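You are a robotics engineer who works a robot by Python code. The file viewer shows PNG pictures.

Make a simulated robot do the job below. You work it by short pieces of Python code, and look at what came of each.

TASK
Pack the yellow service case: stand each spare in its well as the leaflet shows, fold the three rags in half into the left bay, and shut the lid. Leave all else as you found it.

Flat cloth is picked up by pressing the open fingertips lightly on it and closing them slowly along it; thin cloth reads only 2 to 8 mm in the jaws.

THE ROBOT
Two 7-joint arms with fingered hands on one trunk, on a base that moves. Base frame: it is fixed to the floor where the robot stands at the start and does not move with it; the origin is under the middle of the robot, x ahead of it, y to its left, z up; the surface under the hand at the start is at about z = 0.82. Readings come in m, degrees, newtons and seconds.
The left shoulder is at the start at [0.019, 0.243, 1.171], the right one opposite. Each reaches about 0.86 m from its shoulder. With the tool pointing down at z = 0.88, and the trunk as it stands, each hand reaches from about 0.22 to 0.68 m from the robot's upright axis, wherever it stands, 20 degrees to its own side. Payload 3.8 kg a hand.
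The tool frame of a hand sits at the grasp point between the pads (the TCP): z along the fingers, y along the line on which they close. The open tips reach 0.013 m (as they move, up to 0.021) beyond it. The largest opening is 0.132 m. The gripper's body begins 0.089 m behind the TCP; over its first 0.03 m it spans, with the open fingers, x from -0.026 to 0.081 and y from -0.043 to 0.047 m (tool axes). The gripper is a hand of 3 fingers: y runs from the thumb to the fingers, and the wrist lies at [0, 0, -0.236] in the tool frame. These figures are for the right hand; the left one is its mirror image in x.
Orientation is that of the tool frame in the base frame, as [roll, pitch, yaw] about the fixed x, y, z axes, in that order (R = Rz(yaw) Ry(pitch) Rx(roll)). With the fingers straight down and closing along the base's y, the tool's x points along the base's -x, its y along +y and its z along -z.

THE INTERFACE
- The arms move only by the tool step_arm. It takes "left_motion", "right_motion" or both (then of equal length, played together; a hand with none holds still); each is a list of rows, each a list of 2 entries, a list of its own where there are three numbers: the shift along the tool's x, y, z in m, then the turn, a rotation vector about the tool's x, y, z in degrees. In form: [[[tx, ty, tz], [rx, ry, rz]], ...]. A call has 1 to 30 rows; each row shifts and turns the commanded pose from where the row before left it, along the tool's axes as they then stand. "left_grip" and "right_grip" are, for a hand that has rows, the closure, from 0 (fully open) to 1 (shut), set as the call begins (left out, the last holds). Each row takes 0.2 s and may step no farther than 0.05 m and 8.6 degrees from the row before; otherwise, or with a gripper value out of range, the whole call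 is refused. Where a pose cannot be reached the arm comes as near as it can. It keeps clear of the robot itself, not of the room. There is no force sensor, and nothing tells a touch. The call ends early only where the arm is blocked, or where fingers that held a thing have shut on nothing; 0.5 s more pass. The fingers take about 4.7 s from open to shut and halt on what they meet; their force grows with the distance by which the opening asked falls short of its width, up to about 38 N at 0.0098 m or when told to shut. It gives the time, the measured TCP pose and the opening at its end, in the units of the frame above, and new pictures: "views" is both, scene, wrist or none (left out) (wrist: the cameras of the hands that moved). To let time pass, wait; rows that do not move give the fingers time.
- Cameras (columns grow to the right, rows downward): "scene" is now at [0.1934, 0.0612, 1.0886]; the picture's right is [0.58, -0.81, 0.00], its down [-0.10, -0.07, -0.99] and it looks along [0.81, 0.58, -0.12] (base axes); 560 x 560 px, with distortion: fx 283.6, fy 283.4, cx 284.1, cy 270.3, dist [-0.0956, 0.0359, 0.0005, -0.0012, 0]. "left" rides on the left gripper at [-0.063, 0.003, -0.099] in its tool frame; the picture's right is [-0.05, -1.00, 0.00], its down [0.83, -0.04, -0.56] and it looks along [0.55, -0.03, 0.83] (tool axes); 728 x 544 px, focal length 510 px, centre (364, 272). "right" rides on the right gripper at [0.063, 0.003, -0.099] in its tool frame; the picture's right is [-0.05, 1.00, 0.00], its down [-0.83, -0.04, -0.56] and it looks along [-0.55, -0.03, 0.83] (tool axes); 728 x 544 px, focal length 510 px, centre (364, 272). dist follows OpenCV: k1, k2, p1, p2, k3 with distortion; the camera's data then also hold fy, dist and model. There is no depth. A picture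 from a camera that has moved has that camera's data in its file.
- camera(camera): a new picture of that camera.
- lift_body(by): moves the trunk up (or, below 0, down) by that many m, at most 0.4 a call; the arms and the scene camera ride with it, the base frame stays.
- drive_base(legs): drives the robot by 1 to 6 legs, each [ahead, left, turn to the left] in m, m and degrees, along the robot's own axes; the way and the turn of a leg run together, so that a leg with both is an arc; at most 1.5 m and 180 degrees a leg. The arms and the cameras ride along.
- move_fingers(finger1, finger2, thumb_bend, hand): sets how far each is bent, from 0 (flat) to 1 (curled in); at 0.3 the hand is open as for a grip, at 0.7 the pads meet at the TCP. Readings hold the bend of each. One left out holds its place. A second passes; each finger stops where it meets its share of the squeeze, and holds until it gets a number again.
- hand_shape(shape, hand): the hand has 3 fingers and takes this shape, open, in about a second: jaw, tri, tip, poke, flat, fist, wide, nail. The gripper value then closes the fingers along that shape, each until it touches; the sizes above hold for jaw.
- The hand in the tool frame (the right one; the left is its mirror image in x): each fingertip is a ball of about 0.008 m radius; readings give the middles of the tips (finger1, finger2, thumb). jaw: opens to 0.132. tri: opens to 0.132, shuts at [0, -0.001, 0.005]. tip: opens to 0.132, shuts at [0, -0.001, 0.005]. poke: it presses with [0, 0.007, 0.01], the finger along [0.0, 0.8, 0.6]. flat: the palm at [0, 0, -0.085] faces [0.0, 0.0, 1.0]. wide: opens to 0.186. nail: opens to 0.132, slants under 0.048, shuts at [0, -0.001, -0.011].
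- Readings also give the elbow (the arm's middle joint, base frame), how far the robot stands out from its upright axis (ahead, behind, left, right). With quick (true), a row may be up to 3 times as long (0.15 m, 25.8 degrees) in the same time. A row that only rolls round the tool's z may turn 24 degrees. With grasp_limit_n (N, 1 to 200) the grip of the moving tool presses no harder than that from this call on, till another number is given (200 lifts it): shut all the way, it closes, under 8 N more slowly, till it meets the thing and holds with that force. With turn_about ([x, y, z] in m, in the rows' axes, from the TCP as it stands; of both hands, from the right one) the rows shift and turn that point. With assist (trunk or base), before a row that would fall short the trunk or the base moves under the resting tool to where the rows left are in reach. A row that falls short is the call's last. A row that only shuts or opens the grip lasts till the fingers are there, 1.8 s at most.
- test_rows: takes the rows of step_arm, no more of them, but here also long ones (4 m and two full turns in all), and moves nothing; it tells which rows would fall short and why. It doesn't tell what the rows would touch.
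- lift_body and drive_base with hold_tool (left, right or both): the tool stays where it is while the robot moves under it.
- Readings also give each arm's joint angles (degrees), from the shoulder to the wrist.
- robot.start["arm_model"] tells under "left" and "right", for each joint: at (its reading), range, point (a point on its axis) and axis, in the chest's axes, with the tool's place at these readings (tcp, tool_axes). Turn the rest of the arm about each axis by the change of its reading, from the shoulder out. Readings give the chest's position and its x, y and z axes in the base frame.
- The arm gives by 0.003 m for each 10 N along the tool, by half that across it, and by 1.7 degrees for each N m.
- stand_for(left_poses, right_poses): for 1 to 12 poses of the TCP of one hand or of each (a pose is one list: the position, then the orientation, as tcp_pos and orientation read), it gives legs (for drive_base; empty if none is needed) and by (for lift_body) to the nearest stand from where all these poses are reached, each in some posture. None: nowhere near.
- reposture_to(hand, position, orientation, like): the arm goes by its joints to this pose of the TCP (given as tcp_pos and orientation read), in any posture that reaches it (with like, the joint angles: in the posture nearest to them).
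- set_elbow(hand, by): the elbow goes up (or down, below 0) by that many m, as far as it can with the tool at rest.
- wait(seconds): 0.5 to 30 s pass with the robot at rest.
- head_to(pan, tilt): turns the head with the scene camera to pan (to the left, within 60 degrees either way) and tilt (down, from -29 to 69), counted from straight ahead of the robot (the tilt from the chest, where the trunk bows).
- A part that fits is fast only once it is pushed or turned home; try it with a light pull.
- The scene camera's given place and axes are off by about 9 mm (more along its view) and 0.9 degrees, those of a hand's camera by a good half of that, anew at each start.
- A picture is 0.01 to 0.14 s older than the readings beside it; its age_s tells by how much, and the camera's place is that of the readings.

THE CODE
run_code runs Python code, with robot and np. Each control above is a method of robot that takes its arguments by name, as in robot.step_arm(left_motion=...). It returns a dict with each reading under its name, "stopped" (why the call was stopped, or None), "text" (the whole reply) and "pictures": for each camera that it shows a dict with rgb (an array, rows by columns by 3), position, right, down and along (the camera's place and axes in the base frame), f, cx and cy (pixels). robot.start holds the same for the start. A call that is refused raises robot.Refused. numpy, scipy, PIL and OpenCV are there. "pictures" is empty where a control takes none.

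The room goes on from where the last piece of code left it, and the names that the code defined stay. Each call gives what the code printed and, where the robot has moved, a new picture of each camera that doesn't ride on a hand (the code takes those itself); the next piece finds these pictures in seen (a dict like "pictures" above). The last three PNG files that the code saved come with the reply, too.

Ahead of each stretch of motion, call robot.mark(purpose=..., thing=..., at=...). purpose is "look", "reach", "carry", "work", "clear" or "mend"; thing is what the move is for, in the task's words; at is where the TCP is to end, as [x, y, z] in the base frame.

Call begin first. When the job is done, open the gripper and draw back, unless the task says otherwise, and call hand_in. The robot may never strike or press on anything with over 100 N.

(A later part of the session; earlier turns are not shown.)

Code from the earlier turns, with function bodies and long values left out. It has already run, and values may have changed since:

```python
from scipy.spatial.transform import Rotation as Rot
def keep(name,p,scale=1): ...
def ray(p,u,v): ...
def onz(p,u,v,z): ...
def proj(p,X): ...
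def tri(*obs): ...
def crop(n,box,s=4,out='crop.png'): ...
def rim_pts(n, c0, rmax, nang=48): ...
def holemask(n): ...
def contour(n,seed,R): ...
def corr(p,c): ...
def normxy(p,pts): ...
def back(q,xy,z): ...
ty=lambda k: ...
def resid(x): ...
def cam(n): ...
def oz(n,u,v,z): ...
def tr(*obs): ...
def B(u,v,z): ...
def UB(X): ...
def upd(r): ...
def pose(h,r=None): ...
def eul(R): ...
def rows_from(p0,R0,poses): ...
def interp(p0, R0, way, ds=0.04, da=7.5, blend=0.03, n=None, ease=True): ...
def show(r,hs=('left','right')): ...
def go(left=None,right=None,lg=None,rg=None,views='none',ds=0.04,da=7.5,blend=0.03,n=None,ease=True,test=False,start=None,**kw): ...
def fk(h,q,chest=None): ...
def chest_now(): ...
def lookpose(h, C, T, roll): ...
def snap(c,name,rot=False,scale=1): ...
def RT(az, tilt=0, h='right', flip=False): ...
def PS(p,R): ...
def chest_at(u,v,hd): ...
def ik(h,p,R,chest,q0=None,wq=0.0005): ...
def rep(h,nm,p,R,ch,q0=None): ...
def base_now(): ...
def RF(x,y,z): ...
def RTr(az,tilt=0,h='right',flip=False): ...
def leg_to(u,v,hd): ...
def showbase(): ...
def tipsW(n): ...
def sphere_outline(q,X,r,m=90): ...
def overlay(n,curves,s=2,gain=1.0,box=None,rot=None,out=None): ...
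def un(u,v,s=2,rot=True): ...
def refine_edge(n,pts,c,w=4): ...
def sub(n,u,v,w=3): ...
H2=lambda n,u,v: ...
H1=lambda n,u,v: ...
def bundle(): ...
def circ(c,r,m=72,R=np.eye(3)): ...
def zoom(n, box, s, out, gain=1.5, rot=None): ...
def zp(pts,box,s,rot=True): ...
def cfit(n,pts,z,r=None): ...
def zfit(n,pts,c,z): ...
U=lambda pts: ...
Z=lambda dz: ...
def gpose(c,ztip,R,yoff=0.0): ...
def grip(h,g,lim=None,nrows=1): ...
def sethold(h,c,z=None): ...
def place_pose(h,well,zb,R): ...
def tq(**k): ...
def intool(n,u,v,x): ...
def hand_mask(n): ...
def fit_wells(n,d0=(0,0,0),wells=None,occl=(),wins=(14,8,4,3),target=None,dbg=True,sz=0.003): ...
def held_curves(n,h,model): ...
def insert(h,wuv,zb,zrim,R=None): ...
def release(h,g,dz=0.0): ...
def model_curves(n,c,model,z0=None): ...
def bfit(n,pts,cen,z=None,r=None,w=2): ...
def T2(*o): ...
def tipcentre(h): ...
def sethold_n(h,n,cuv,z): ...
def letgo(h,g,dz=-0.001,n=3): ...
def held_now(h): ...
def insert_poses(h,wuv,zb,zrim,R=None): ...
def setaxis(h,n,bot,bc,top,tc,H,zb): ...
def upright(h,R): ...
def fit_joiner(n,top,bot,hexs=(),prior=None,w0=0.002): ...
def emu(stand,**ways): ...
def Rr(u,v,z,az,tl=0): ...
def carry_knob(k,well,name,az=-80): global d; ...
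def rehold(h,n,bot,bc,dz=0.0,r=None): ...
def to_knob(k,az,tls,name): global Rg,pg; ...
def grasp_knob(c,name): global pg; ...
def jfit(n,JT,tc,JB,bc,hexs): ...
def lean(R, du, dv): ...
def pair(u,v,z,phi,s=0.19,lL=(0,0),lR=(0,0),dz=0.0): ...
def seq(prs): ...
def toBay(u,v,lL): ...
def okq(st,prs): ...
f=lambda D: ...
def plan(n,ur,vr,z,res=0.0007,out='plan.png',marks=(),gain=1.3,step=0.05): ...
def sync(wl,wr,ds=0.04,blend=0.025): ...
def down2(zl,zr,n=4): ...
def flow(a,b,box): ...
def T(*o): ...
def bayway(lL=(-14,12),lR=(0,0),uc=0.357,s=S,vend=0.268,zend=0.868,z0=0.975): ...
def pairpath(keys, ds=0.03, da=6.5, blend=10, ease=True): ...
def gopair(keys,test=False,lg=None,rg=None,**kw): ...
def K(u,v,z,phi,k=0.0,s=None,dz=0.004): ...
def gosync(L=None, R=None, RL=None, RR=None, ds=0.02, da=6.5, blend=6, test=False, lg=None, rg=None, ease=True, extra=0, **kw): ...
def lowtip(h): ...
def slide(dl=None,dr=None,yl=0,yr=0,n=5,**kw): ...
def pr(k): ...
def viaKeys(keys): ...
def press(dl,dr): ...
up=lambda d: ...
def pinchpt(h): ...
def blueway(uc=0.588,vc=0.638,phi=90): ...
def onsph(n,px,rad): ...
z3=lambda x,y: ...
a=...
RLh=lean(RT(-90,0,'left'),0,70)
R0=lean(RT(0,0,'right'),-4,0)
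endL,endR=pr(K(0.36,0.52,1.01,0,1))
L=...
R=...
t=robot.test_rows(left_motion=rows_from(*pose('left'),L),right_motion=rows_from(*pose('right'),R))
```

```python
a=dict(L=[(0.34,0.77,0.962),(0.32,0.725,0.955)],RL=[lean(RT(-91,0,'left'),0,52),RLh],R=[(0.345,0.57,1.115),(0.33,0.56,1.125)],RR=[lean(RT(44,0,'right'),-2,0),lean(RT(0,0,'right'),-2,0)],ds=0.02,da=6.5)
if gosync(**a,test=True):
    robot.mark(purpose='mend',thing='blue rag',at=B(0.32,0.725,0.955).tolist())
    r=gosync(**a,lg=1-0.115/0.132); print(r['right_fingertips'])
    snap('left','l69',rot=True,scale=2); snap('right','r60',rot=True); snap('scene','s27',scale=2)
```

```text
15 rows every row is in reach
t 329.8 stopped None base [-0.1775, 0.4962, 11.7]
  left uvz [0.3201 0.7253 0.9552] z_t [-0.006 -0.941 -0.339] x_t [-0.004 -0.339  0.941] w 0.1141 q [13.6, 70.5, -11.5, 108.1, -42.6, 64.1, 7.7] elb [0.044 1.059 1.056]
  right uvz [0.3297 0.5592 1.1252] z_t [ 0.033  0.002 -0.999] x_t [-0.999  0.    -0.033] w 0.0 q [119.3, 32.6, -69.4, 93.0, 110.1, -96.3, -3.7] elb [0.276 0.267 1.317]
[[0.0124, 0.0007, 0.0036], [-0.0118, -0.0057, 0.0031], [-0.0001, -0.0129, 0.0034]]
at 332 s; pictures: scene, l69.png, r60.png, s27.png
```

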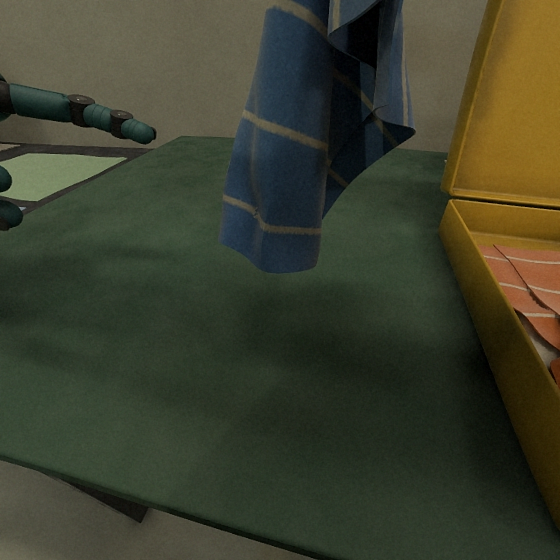

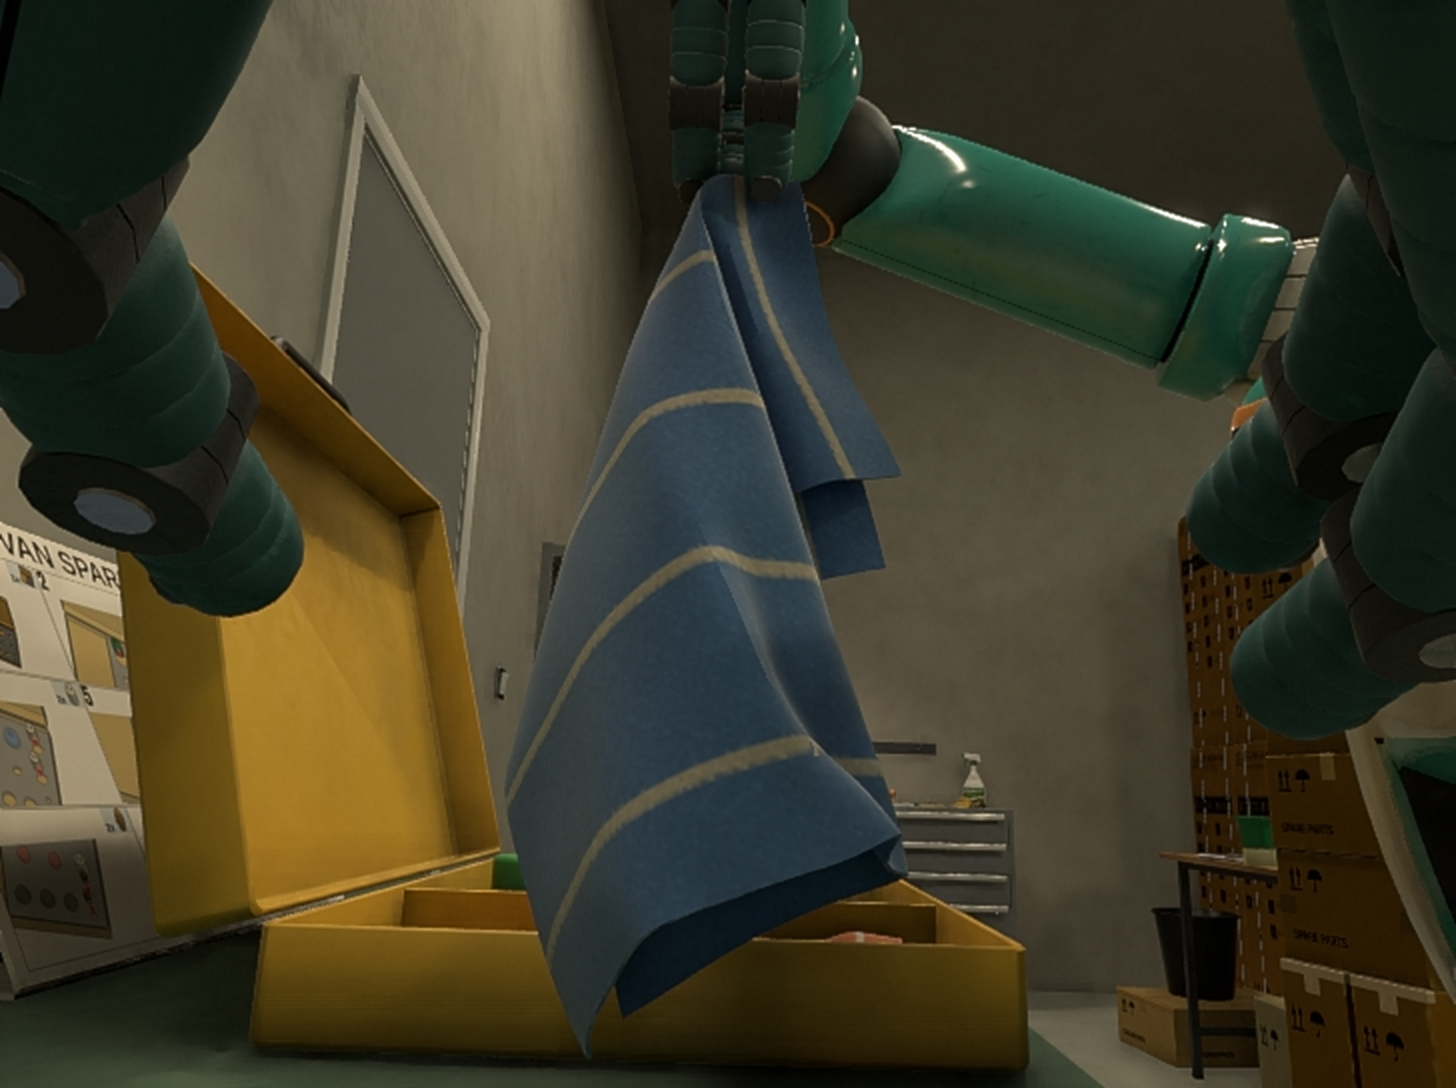

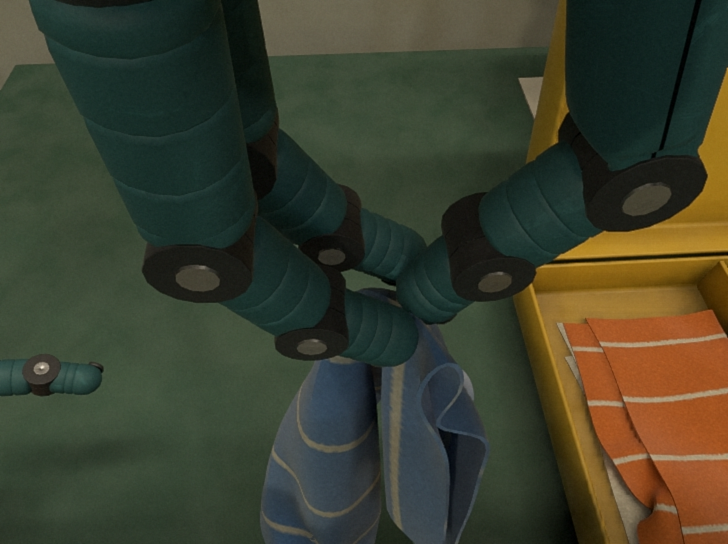

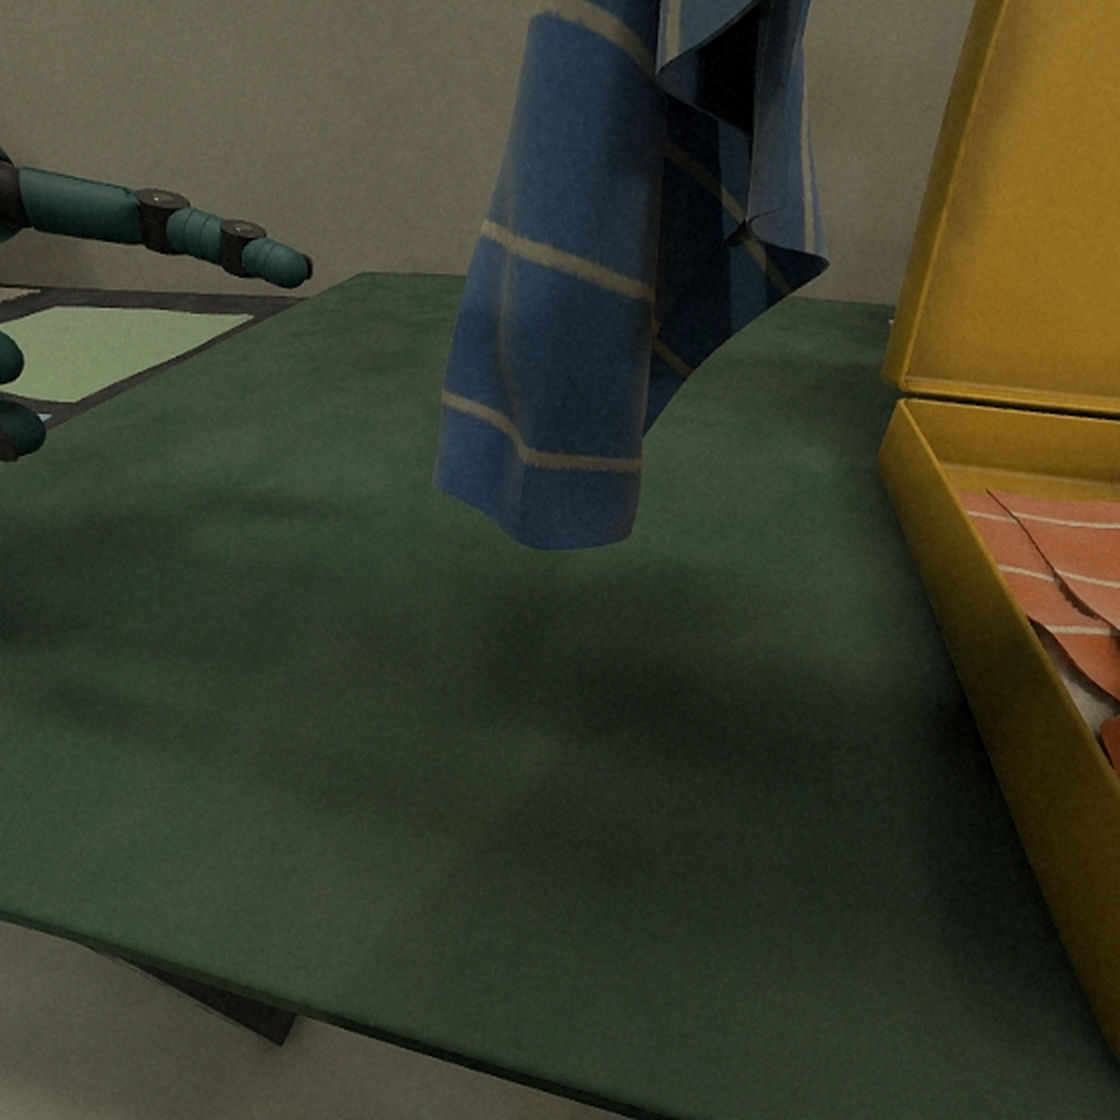

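```python
print('pinch',pinchpt('right'))
kink=T(('s27',216.5,243.5),('l69',*un(898,832))); print('kink edge',kink)
print('ridge s5',T(('s27',221,199),('l69',*un(812,745))))
print('ridge s4',T(('s27',241.5,113.5),('l69',*un(712,552))))
print('valley edge',T(('s27',260,272),('l69',*un(905,875))))
print('near s5',T(('s27',262,229),('l69',*un(880,770))),T(('s27',290,231),('l69',*un(880,770))),T(('s27',320,232.5),('l69',*un(880,770))))
for nm,px in (('s5 front bend',(610,825)),('edge front bend',(645,935)),('far corner',(588,1058)),('near corner',(625,1017))):
    o,d=ray(cam('l69'),*un(*px)); d=d/np.linalg.norm(d); print(nm,[UB(o+d*t) for t in (0.22,0.25,0.28,0.31)])
print('r60 ridge s4',T(('r60',*un(270,433,1)),('l69',*un(712,552))),'r60 s5',T(('r60',*un(261,493,1)),('l69',*un(712,552))),T(('r60',*un(261,493,1)),('l69',*un(610,825))))
zoom('l69',(240,260,470,540),4.5,'z1.png',gain=2.0); zoom('s27',(205,90,340,290),6,'z2.png',gain=2.0,rot=False)
```

```text
pinch [0.3297 0.5515 1.1218]
kink edge (array([0.2868, 0.614 , 0.9196]), [0.0002, 0.0002])
ridge s5 (array([0.3065, 0.6166, 0.9383]), [0.0005, 0.0005])
ridge s4 (array([0.3302, 0.6078, 0.9833]), [0.0002, 0.0002])
valley edge (array([0.2804, 0.5855, 0.9085]), [0.0008, 0.0008])
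near s5 (array([0.2866, 0.585 , 0.9336]), [0.0005, 0.0005]) (array([0.2847, 0.5692, 0.9347]), [0.0002, 0.0002]) (array([0.283 , 0.5533, 0.936 ]), [0.001, 0.001])
s5 front bend [array([0.3486, 0.6288, 0.9197]), array([0.3521, 0.599 , 0.9189]), array([0.3556, 0.5692, 0.9182]), array([0.3591, 0.5394, 0.9175])]
edge front bend [array([0.3403, 0.6295, 0.8986]), array([0.3426, 0.5998, 0.8951]), array([0.345 , 0.5701, 0.8915]), array([0.3473, 0.5404, 0.8879])]
far corner [array([0.3497, 0.6342, 0.8768]), array([0.3533, 0.6052, 0.8702]), array([0.3569, 0.5761, 0.8637]), array([0.3606, 0.5471, 0.8571])]
near corner [array([0.3432, 0.632 , 0.8838]), array([0.346 , 0.6027, 0.8782]), array([0.3487, 0.5733, 0.8726]), array([0.3515, 0.544 , 0.867 ])]
r60 ridge s4 (array([0.3355, 0.6084, 0.9853]), [0.0057, 0.0057]) r60 s5 (array([0.3229, 0.6139, 0.9801]), [0.0074, 0.0074]) (array([0.3393, 0.6259, 0.9173]), [0.0098, 0.0098])
at 332 s; pictures: z1.png, z2.png
```

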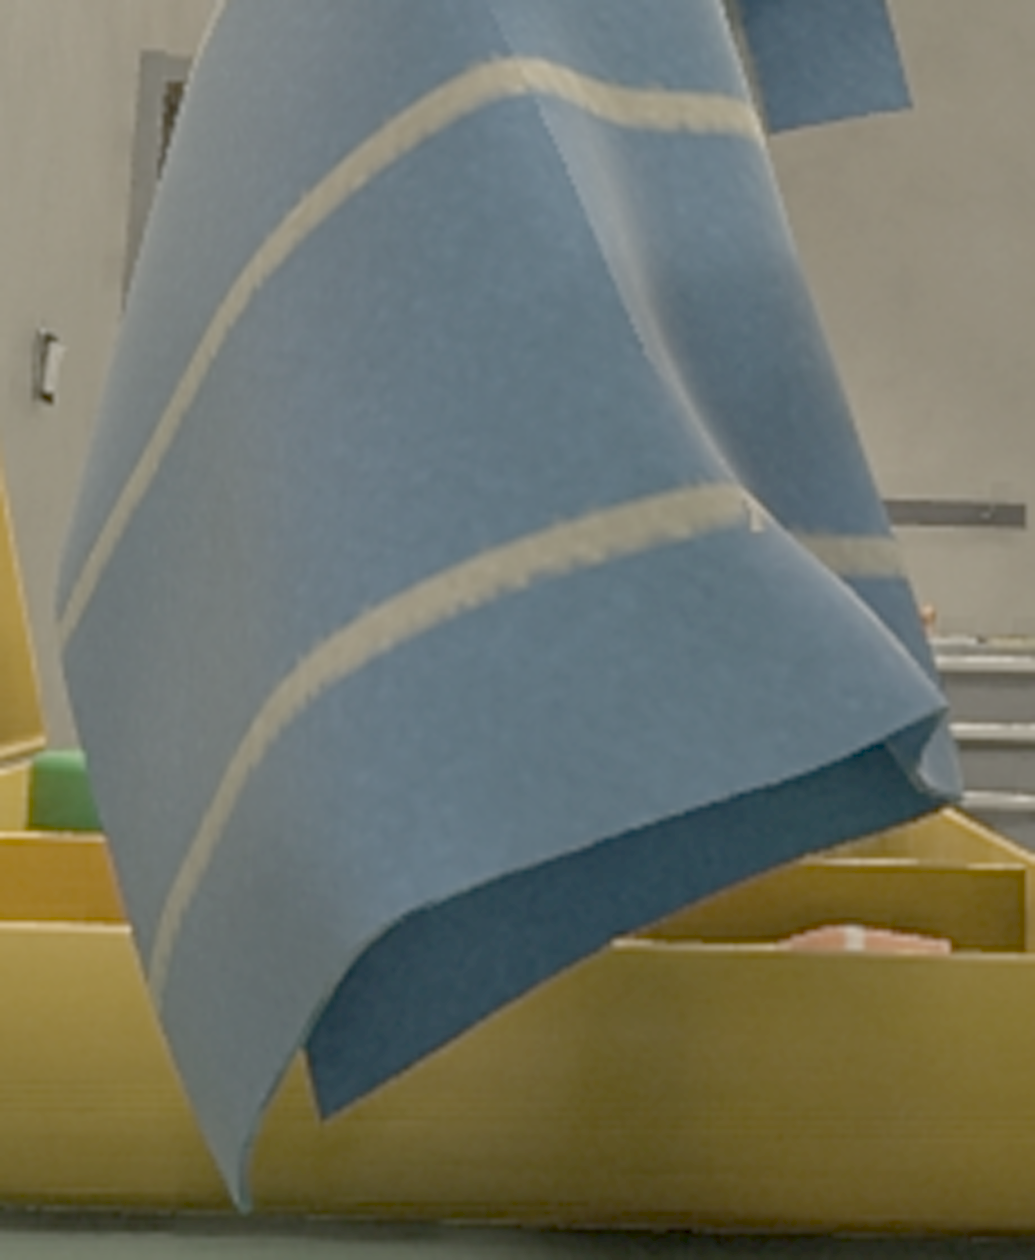

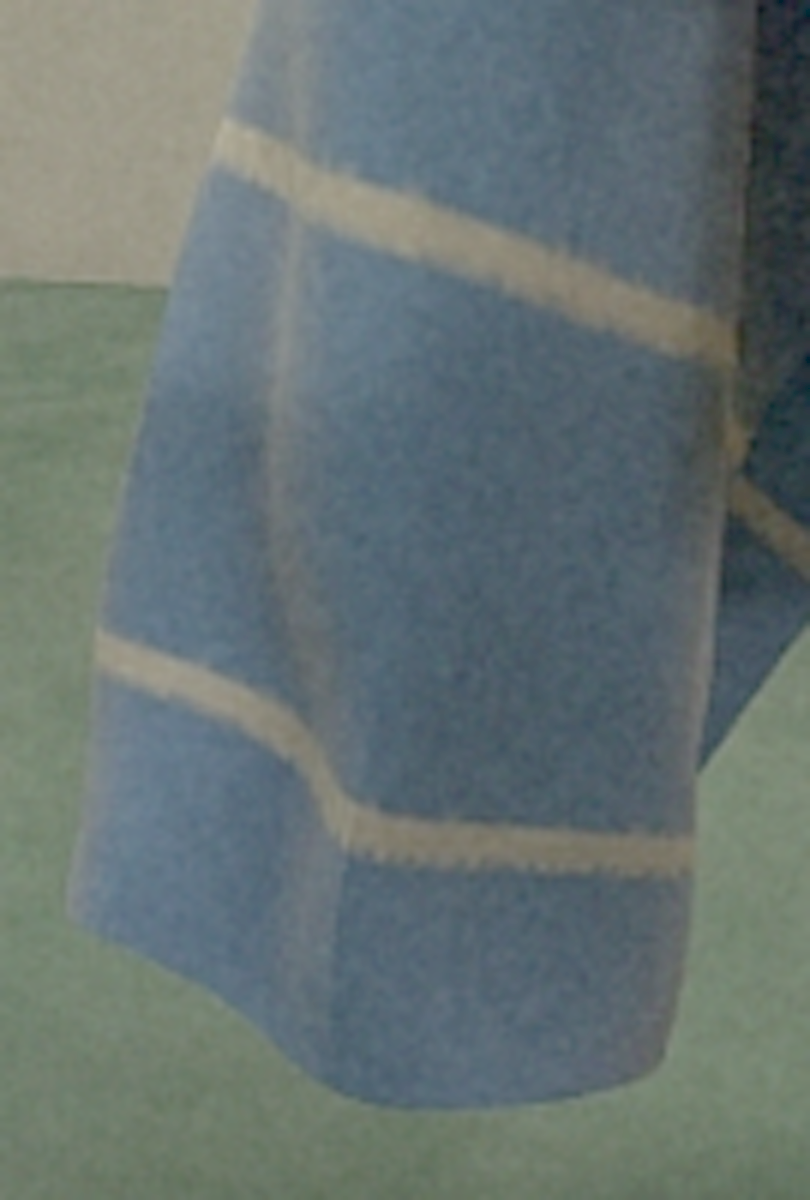

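```python
Rr=lean(RT(-40,0,'right'),-2,0); tip=np.array([0.0,-0.008,0.0035]); pR=UB(B(0.3297,0.5515,1.1218)-Rr@tip)
RLh=lean(RT(-88,0,'left'),0,70)
a=dict(L=[(0.340,0.665,0.96)],RL=[RLh],R=[tuple(pR)],RR=[Rr],ds=0.015,da=6)
if gosync(**a,test=True):
    robot.mark(purpose='mend',thing='blue rag',at=B(0.343,0.60,0.94).tolist())
    r=gosync(**a,lg=1-0.126/0.132); print(r['right_fingertips'])
    snap('left','l70',rot=True,scale=2); snap('right','r61',rot=True); snap('scene','s28',scale=2)
```

```text
8 rows every row is in reach
t 334.2 stopped None base [-0.1775, 0.4962, 11.7]
  left uvz [0.3405 0.6651 0.9601] z_t [ 0.007 -0.939 -0.343] x_t [ 0.032 -0.342  0.939] w 0.1258 q [23.8, 66.9, -20.5, 111.0, -49.0, 56.4, 18.0] elb [0.084 1.043 1.044]
  right uvz [0.3352 0.5581 1.1249] z_t [ 0.032 -0.002 -0.999] x_t [-0.764  0.645 -0.026] w 0.0 q [121.9, 33.3, -73.7, 91.8, 112.6, -93.4, 34.1] elb [0.27  0.267 1.331]
[[0.0124, 0.0007, 0.0036], [-0.0118, -0.0057, 0.0031], [0.0005, -0.0117, 0.0026]]
at 335 s; pictures: scene, l70.png, r61.png, s28.png
```

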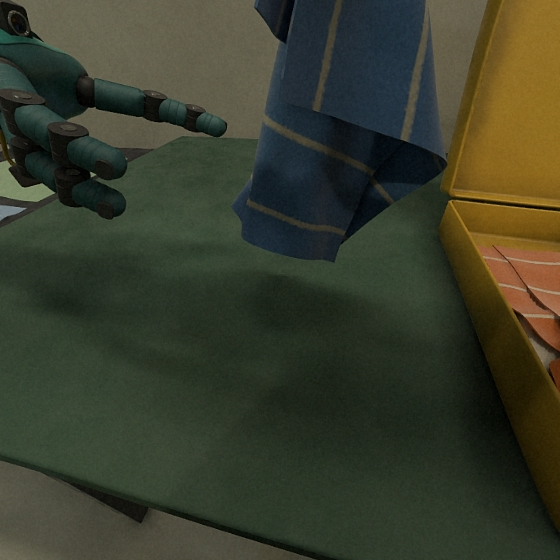

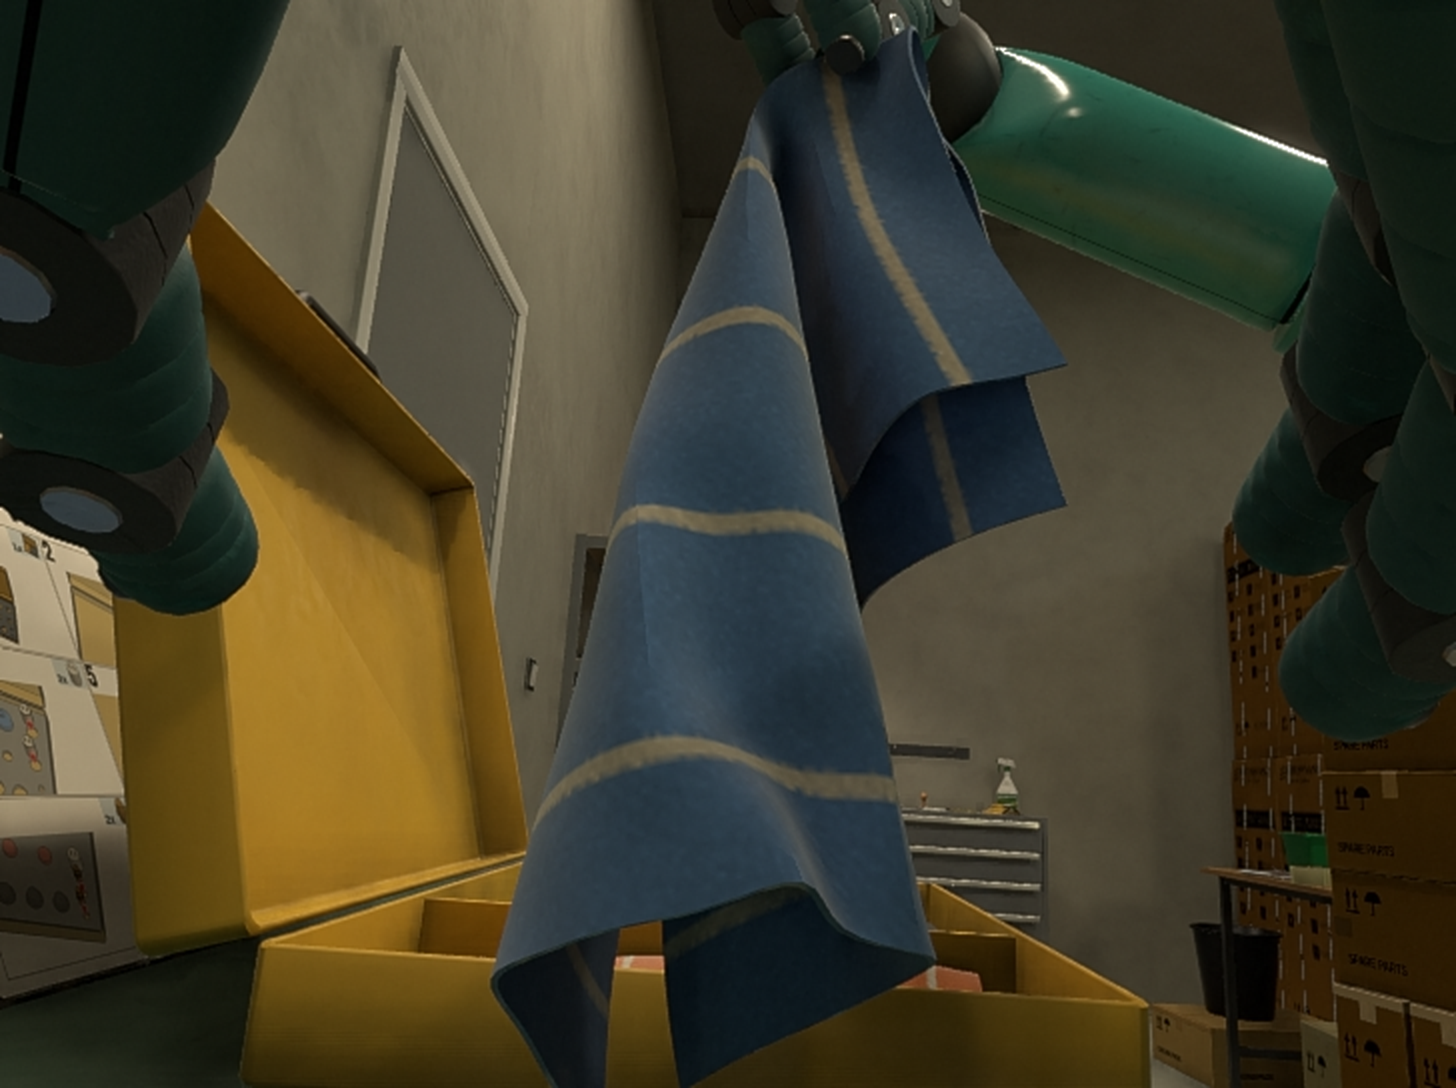

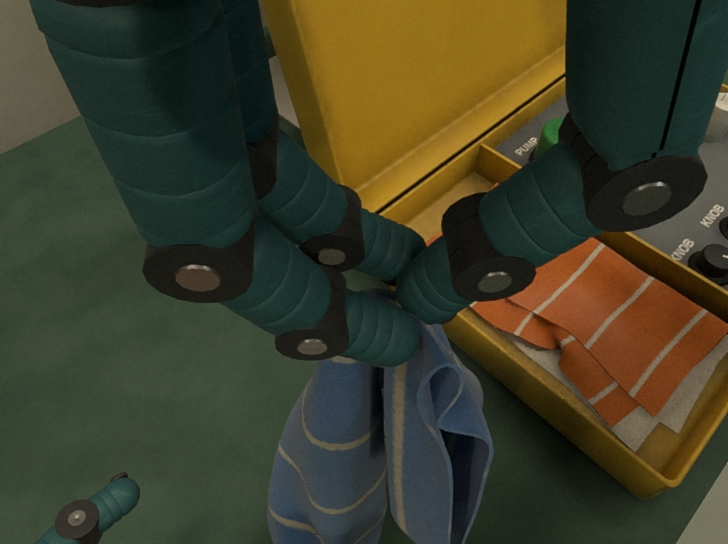

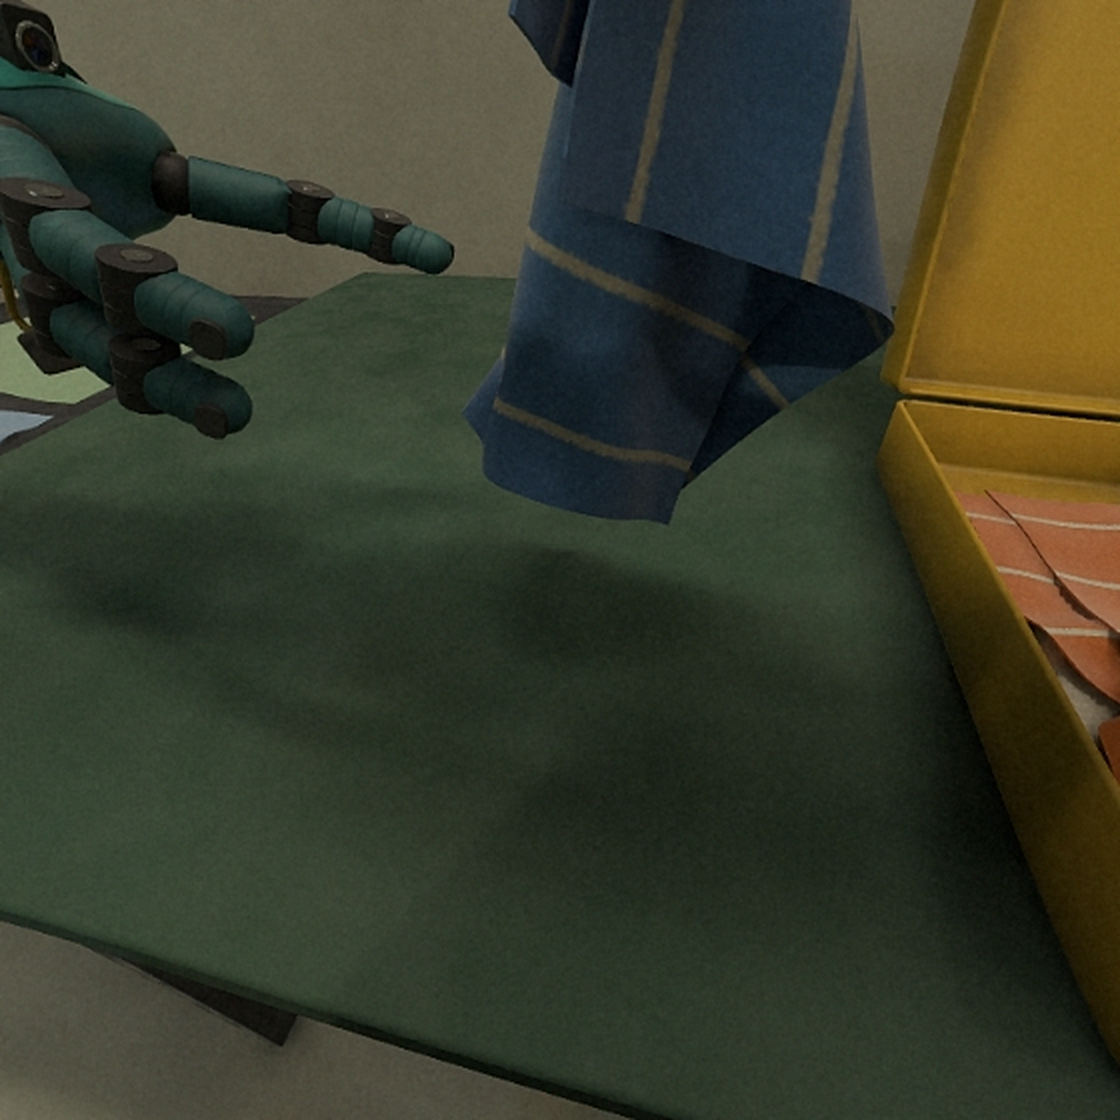

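```python
print('kink',T(('s28',231.5,206),('l70',*un(803,883))))
print('near shoulder edge',T(('s28',243,237),('l70',*un(933,962))),T(('s28',260,246),('l70',*un(933,962))))
print('near s5',T(('s28',247.5,201.5),('l70',*un(893,790))),T(('s28',265,210),('l70',*un(893,790))))
print('front s5',T(('s28',251,178),('l70',*un(670,743))))
print('front s4',T(('s28',264,118),('l70',*un(810,522))))
for nm,px in (('far shoulder edge',(495,975)),('far s5',(540,815)),('front s5',(670,743)),('valley s5',(790,780))):
    o,d=ray(cam('l70'),*un(*px)); d=d/np.linalg.norm(d); print(nm,[UB(o+d*t) for t in (0.165,0.18,0.195,0.21)])
```

```text
kink (array([0.333 , 0.6225, 0.92  ]), [0.0019, 0.0019])
near shoulder edge (array([0.3112, 0.6078, 0.9083]), [0.0024, 0.0024]) (array([0.3085, 0.5947, 0.9057]), [0.0014, 0.0014])
near s5 (array([0.3167, 0.6035, 0.9341]), [0.0008, 0.0008]) (array([0.3141, 0.591 , 0.9326]), [0.0011, 0.0011])
front s5 (array([0.3543, 0.6131, 0.9374]), [0.0014, 0.0014])
front s4 (array([0.3322, 0.595 , 0.9825]), [0.0007, 0.0007])
far shoulder edge [array([0.3765, 0.6284, 0.9033]), array([0.3799, 0.614 , 0.9008]), array([0.3833, 0.5996, 0.8984]), array([0.3866, 0.5852, 0.8959])]
far s5 [array([0.3729, 0.6254, 0.926 ]), array([0.376 , 0.6107, 0.9256]), array([0.379 , 0.596 , 0.9252]), array([0.3821, 0.5813, 0.9249])]
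front s5 [array([0.3539, 0.6227, 0.9382]), array([0.3553, 0.6078, 0.9389]), array([0.3566, 0.5928, 0.9396]), array([0.3579, 0.5779, 0.9403])]
valley s5 [array([0.3347, 0.622 , 0.9336]), array([0.3343, 0.607 , 0.9339]), array([0.3339, 0.592 , 0.9342]), array([0.3334, 0.577 , 0.9345])]
at 335 s; pictures: none, as the robot has not moved
```

```python
RLg=lean(RT(-90,0,'left'),0,70); RLg=Rot.from_euler('z',12,degrees=True).as_matrix()@RLg
pg=B(0.346,0.594,0.939)-0.005*RLg[:,2]; print(UB(pg),UB(RLg[:,1]),UB(RLg[:,2]))
a=dict(L=[tuple(UB(pg-0.035*RLg[:,2])),tuple(UB(pg))],RL=[RLg,RLg],ds=0.015,da=6)
if gosync(**a,test=True):
    robot.mark(purpose='mend',thing='blue rag',at=pg.tolist())
    r=gosync(**a,lg=1-0.095/0.132)
    snap('left','l71',rot=True)
    r=upd(robot.step_arm(left_motion=[[[0,0,0],[0,0,0]]]*14,left_grip=1.0,grasp_limit_n=12)); show(r,('left',)); print(r['left_fingertips'],r['right_fingertips'])
    snap('left','l72',rot=True,scale=2); snap('scene','s29',scale=2)
```

```text
[0.345  0.5986 0.9407] [-0.9781 -0.2079  0.    ] [ 0.1954 -0.9192 -0.342 ]
6 rows every row is in reach
t 336.9 stopped None base [-0.1775, 0.4962, 11.7]
  left uvz [0.3445 0.599  0.9409] z_t [ 0.192 -0.922 -0.337] x_t [ 0.074 -0.329  0.941] w 0.0941 q [26.8, 65.3, -32.1, 121.5, -66.6, 32.6, 34.3] elb [0.095 1.034 1.035]
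t 343.7 stopped None base [-0.1775, 0.4962, 11.7]
  left uvz [0.3446 0.599  0.9409] z_t [ 0.192 -0.921 -0.339] x_t [ 0.074 -0.331  0.941] w 0.0 q [26.8, 65.3, -32.1, 121.5, -66.6, 32.6, 34.3] elb [0.095 1.034 1.035]
[[-0.0118, 0.0057, 0.0072], [0.0116, 0.0072, 0.0073], [0.0003, -0.0084, 0.0064]] [[0.0124, 0.0007, 0.0036], [-0.0118, -0.0057, 0.0031], [0.0005, -0.0117, 0.0026]]
at 344 s; pictures: scene, l71.png, l72.png, s29.png
```

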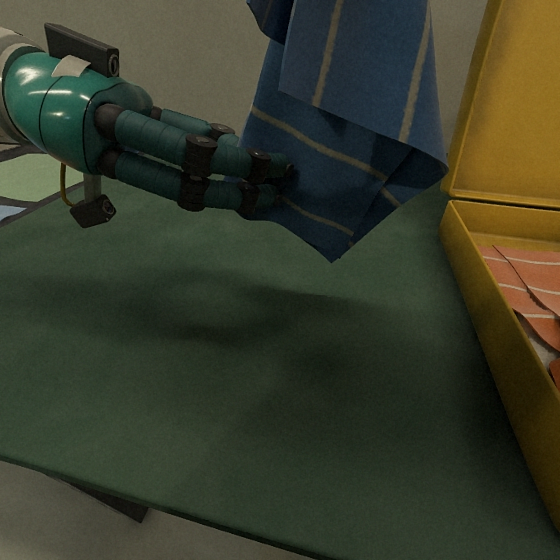

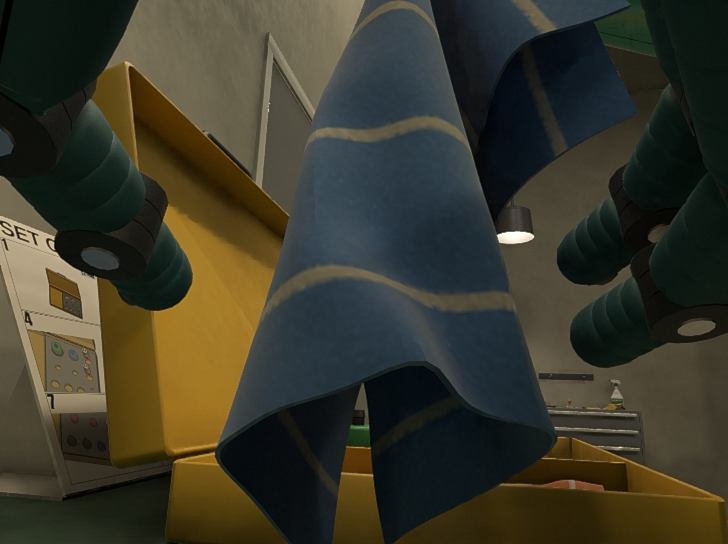

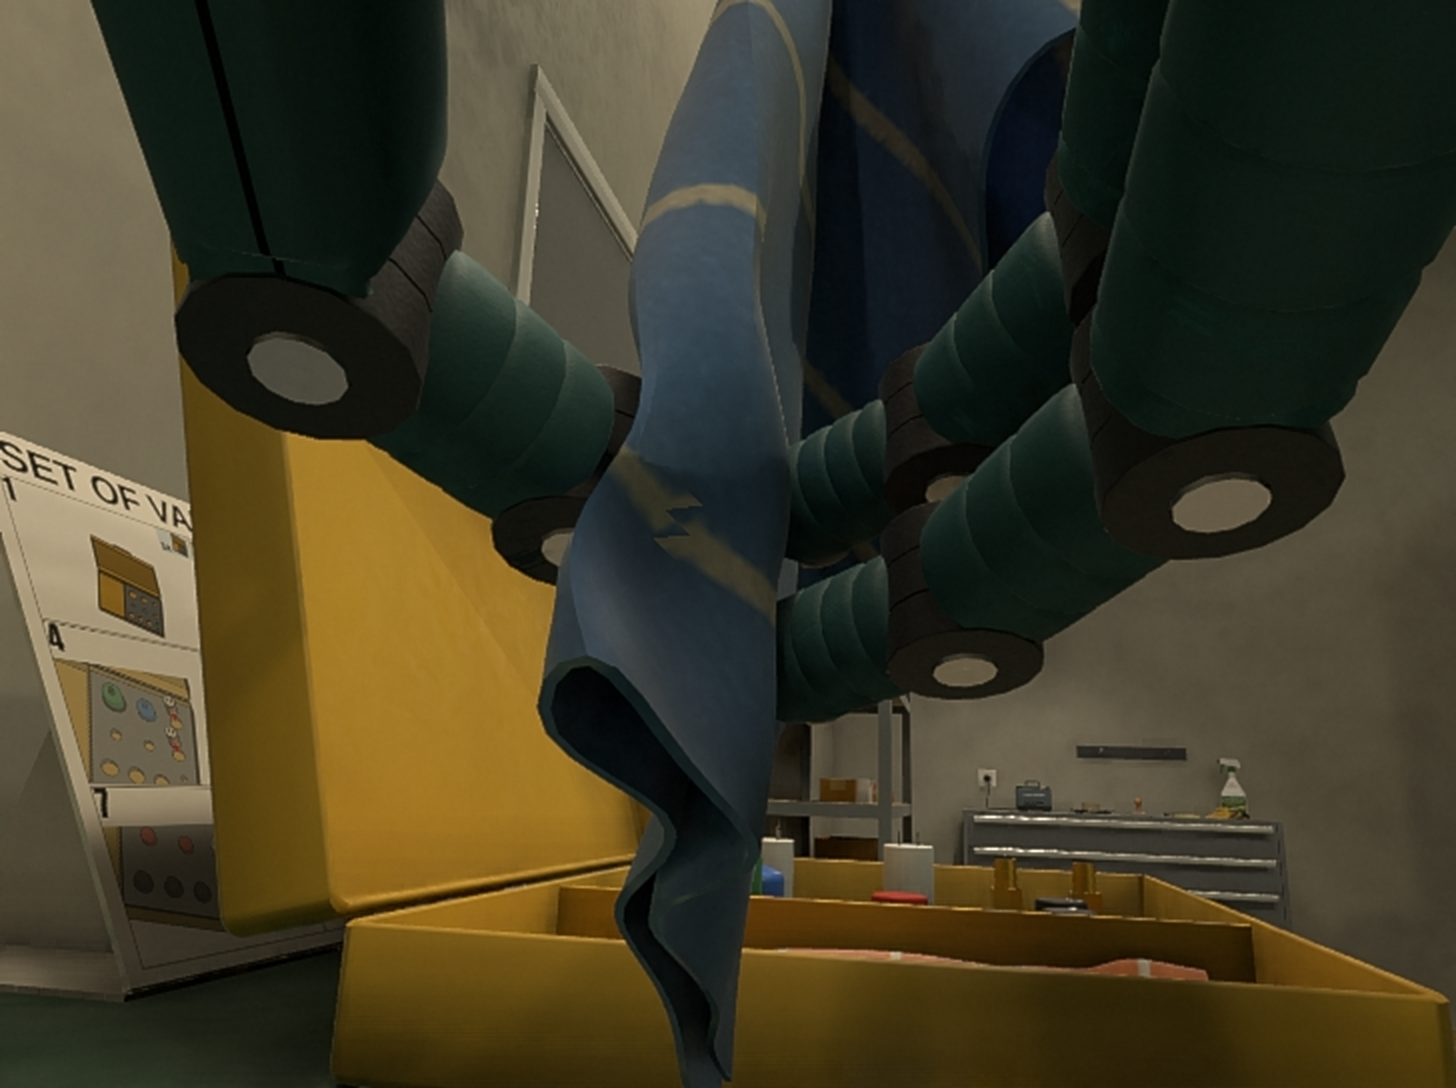

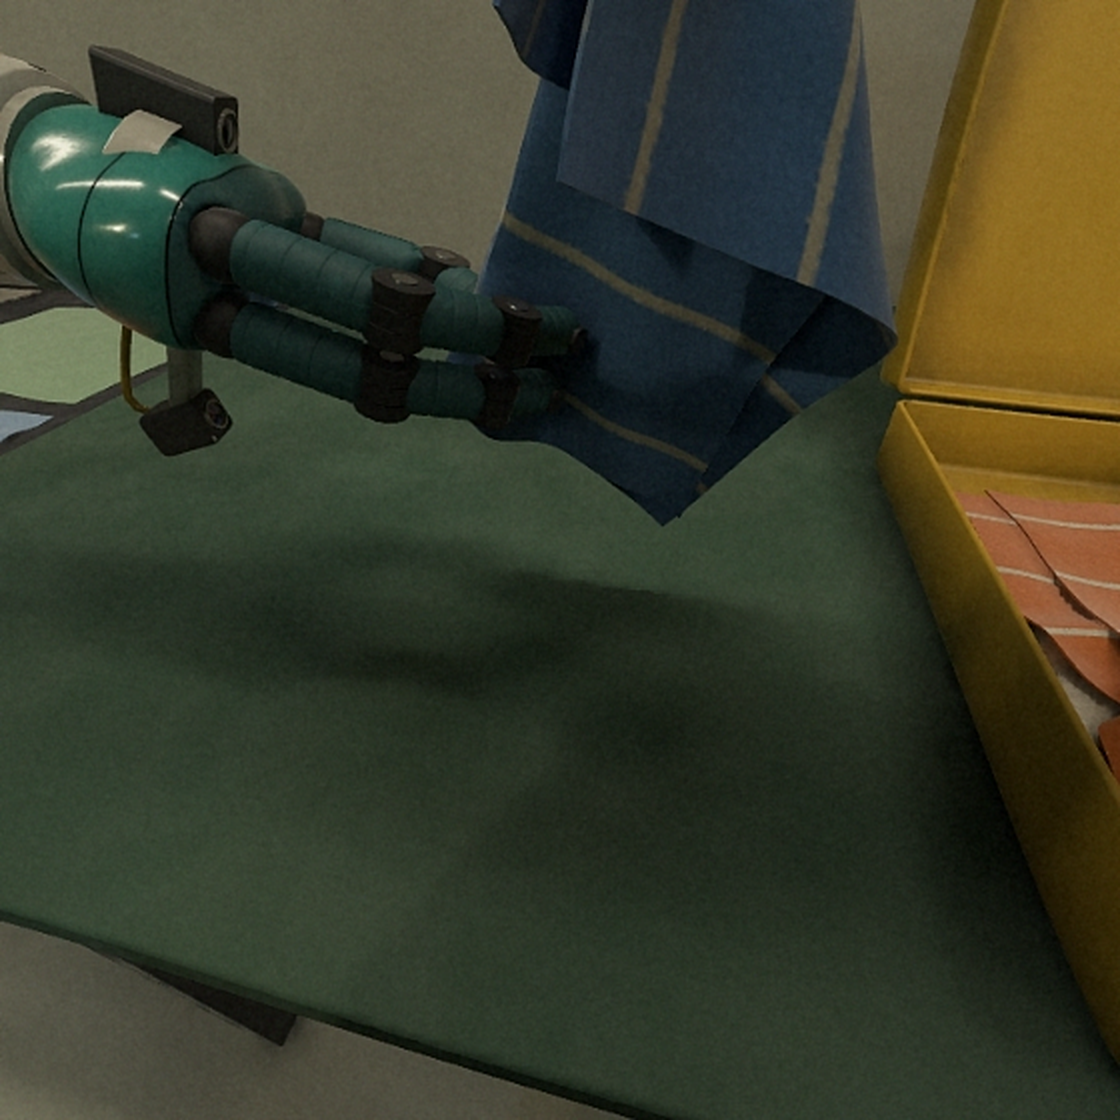

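```python
tipL=np.array([0,-0.001,0.007]); tipR=np.array([0.003,-0.007,0.003])
def swing(pr_,azR,a,e,rad,azL,tilt,lL=(0,0),lR=(-2,0)):
    RR_=lean(RT(azR,0,'right'),*lR); RL_=lean(RT(azL,tilt,'left'),*lL)
    d=rad*np.array([np.cos(np.radians(e))*np.cos(np.radians(a)),np.cos(np.radians(e))*np.sin(np.radians(a)),np.sin(np.radians(e))])
    return (B(*(np.array(pr_)+d))-RL_@tipL,RL_),(B(*pr_)-RR_@tipR,RR_)
print(UB(RT(-78,70,'left')[:,2]),UB(pose('left')[1][:,2]))
ks=[swing((0.325,0.548,1.105),-34,70,-62,0.176,-92,58),
    swing((0.315,0.54,1.08),-26,60,-46,0.174,-110,42,(-2,1)),
    swing((0.30,0.525,1.055),-17,42,-31,0.174,-134,25,(-5,3)),
    swing((0.28,0.505,1.035),-8,20,-19,0.175,-159,10,(-9,6),(-3,0)),
    swing((0.268,0.47,1.02),0,2,-12,0.176,-178,0,(-12,8),(-4,0)),
    swing((0.267,0.392,1.012),0,2,-11,0.177,-180,0,(-12,8),(-4,0))]
a=dict(L=[tuple(UB(l[0])) for l,_ in ks],RL=[l[1] for l,_ in ks],R=[tuple(UB(r_[0])) for _,r_ in ks],RR=[r_[1] for _,r_ in ks],ds=0.025,da=7)
print(np.array(a['L']),np.array(a['R']))
if gosync(**a,test=True):
    robot.mark(purpose='carry',thing='blue rag',at=ks[-1][0][0].tolist())
    r=gosync(**a); print(r['left_fingertips'],r['right_fingertips'])
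    r=upd(robot.head_to(pan=-28,tilt=46))
    snap('left','l73',rot=True); snap('right','r62',rot=True); snap('scene','s30',scale=2)
```

```text
[ 0.1954 -0.9192 -0.342 ] [ 0.1916 -0.9212 -0.3387]
[[0.3525 0.6316 0.9533]
 [0.3759 0.6495 0.96  ]
 [0.4116 0.628  0.9717]
 [0.4352 0.5637 0.9848]
 [0.4386 0.478  0.99  ]
 [0.4392 0.4    0.9849]] [[0.3313 0.5521 1.1082]
 [0.3207 0.545  1.0832]
 [0.3048 0.5308 1.0582]
 [0.2838 0.5115 1.0382]
 [0.2708 0.477  1.0232]
 [0.2698 0.399  1.0152]]
23 rows every row is in reach
t 348.9 stopped None base [-0.1775, 0.4963, 11.7]
  left uvz [0.439  0.3997 0.9842] z_t [ 0.212 -0.132 -0.968] x_t [-0.977 -0.019 -0.211] w 0.0 q [96.9, 20.3, -64.9, 80.9, -105.1, 88.0, -8.5] elb [0.318 0.719 1.176]
  right uvz [0.2696 0.399  1.015 ] z_t [ 0.072 -0.002 -0.997] x_t [-0.997 -0.002 -0.071] w 0.0 q [104.2, 61.0, -74.2, 132.6, 100.0, -84.8, 1.7] elb [0.232 0.102 1.271]
[[-0.0118, 0.0057, 0.0072], [0.0121, 0.0054, 0.0061], [0.0002, -0.0081, 0.0047]] [[0.0124, 0.0007, 0.0036], [-0.0118, -0.0057, 0.0031], [0.0007, -0.0125, 0.0031]]
at 351 s; pictures: scene, l73.png, r62.png, s30.png
```

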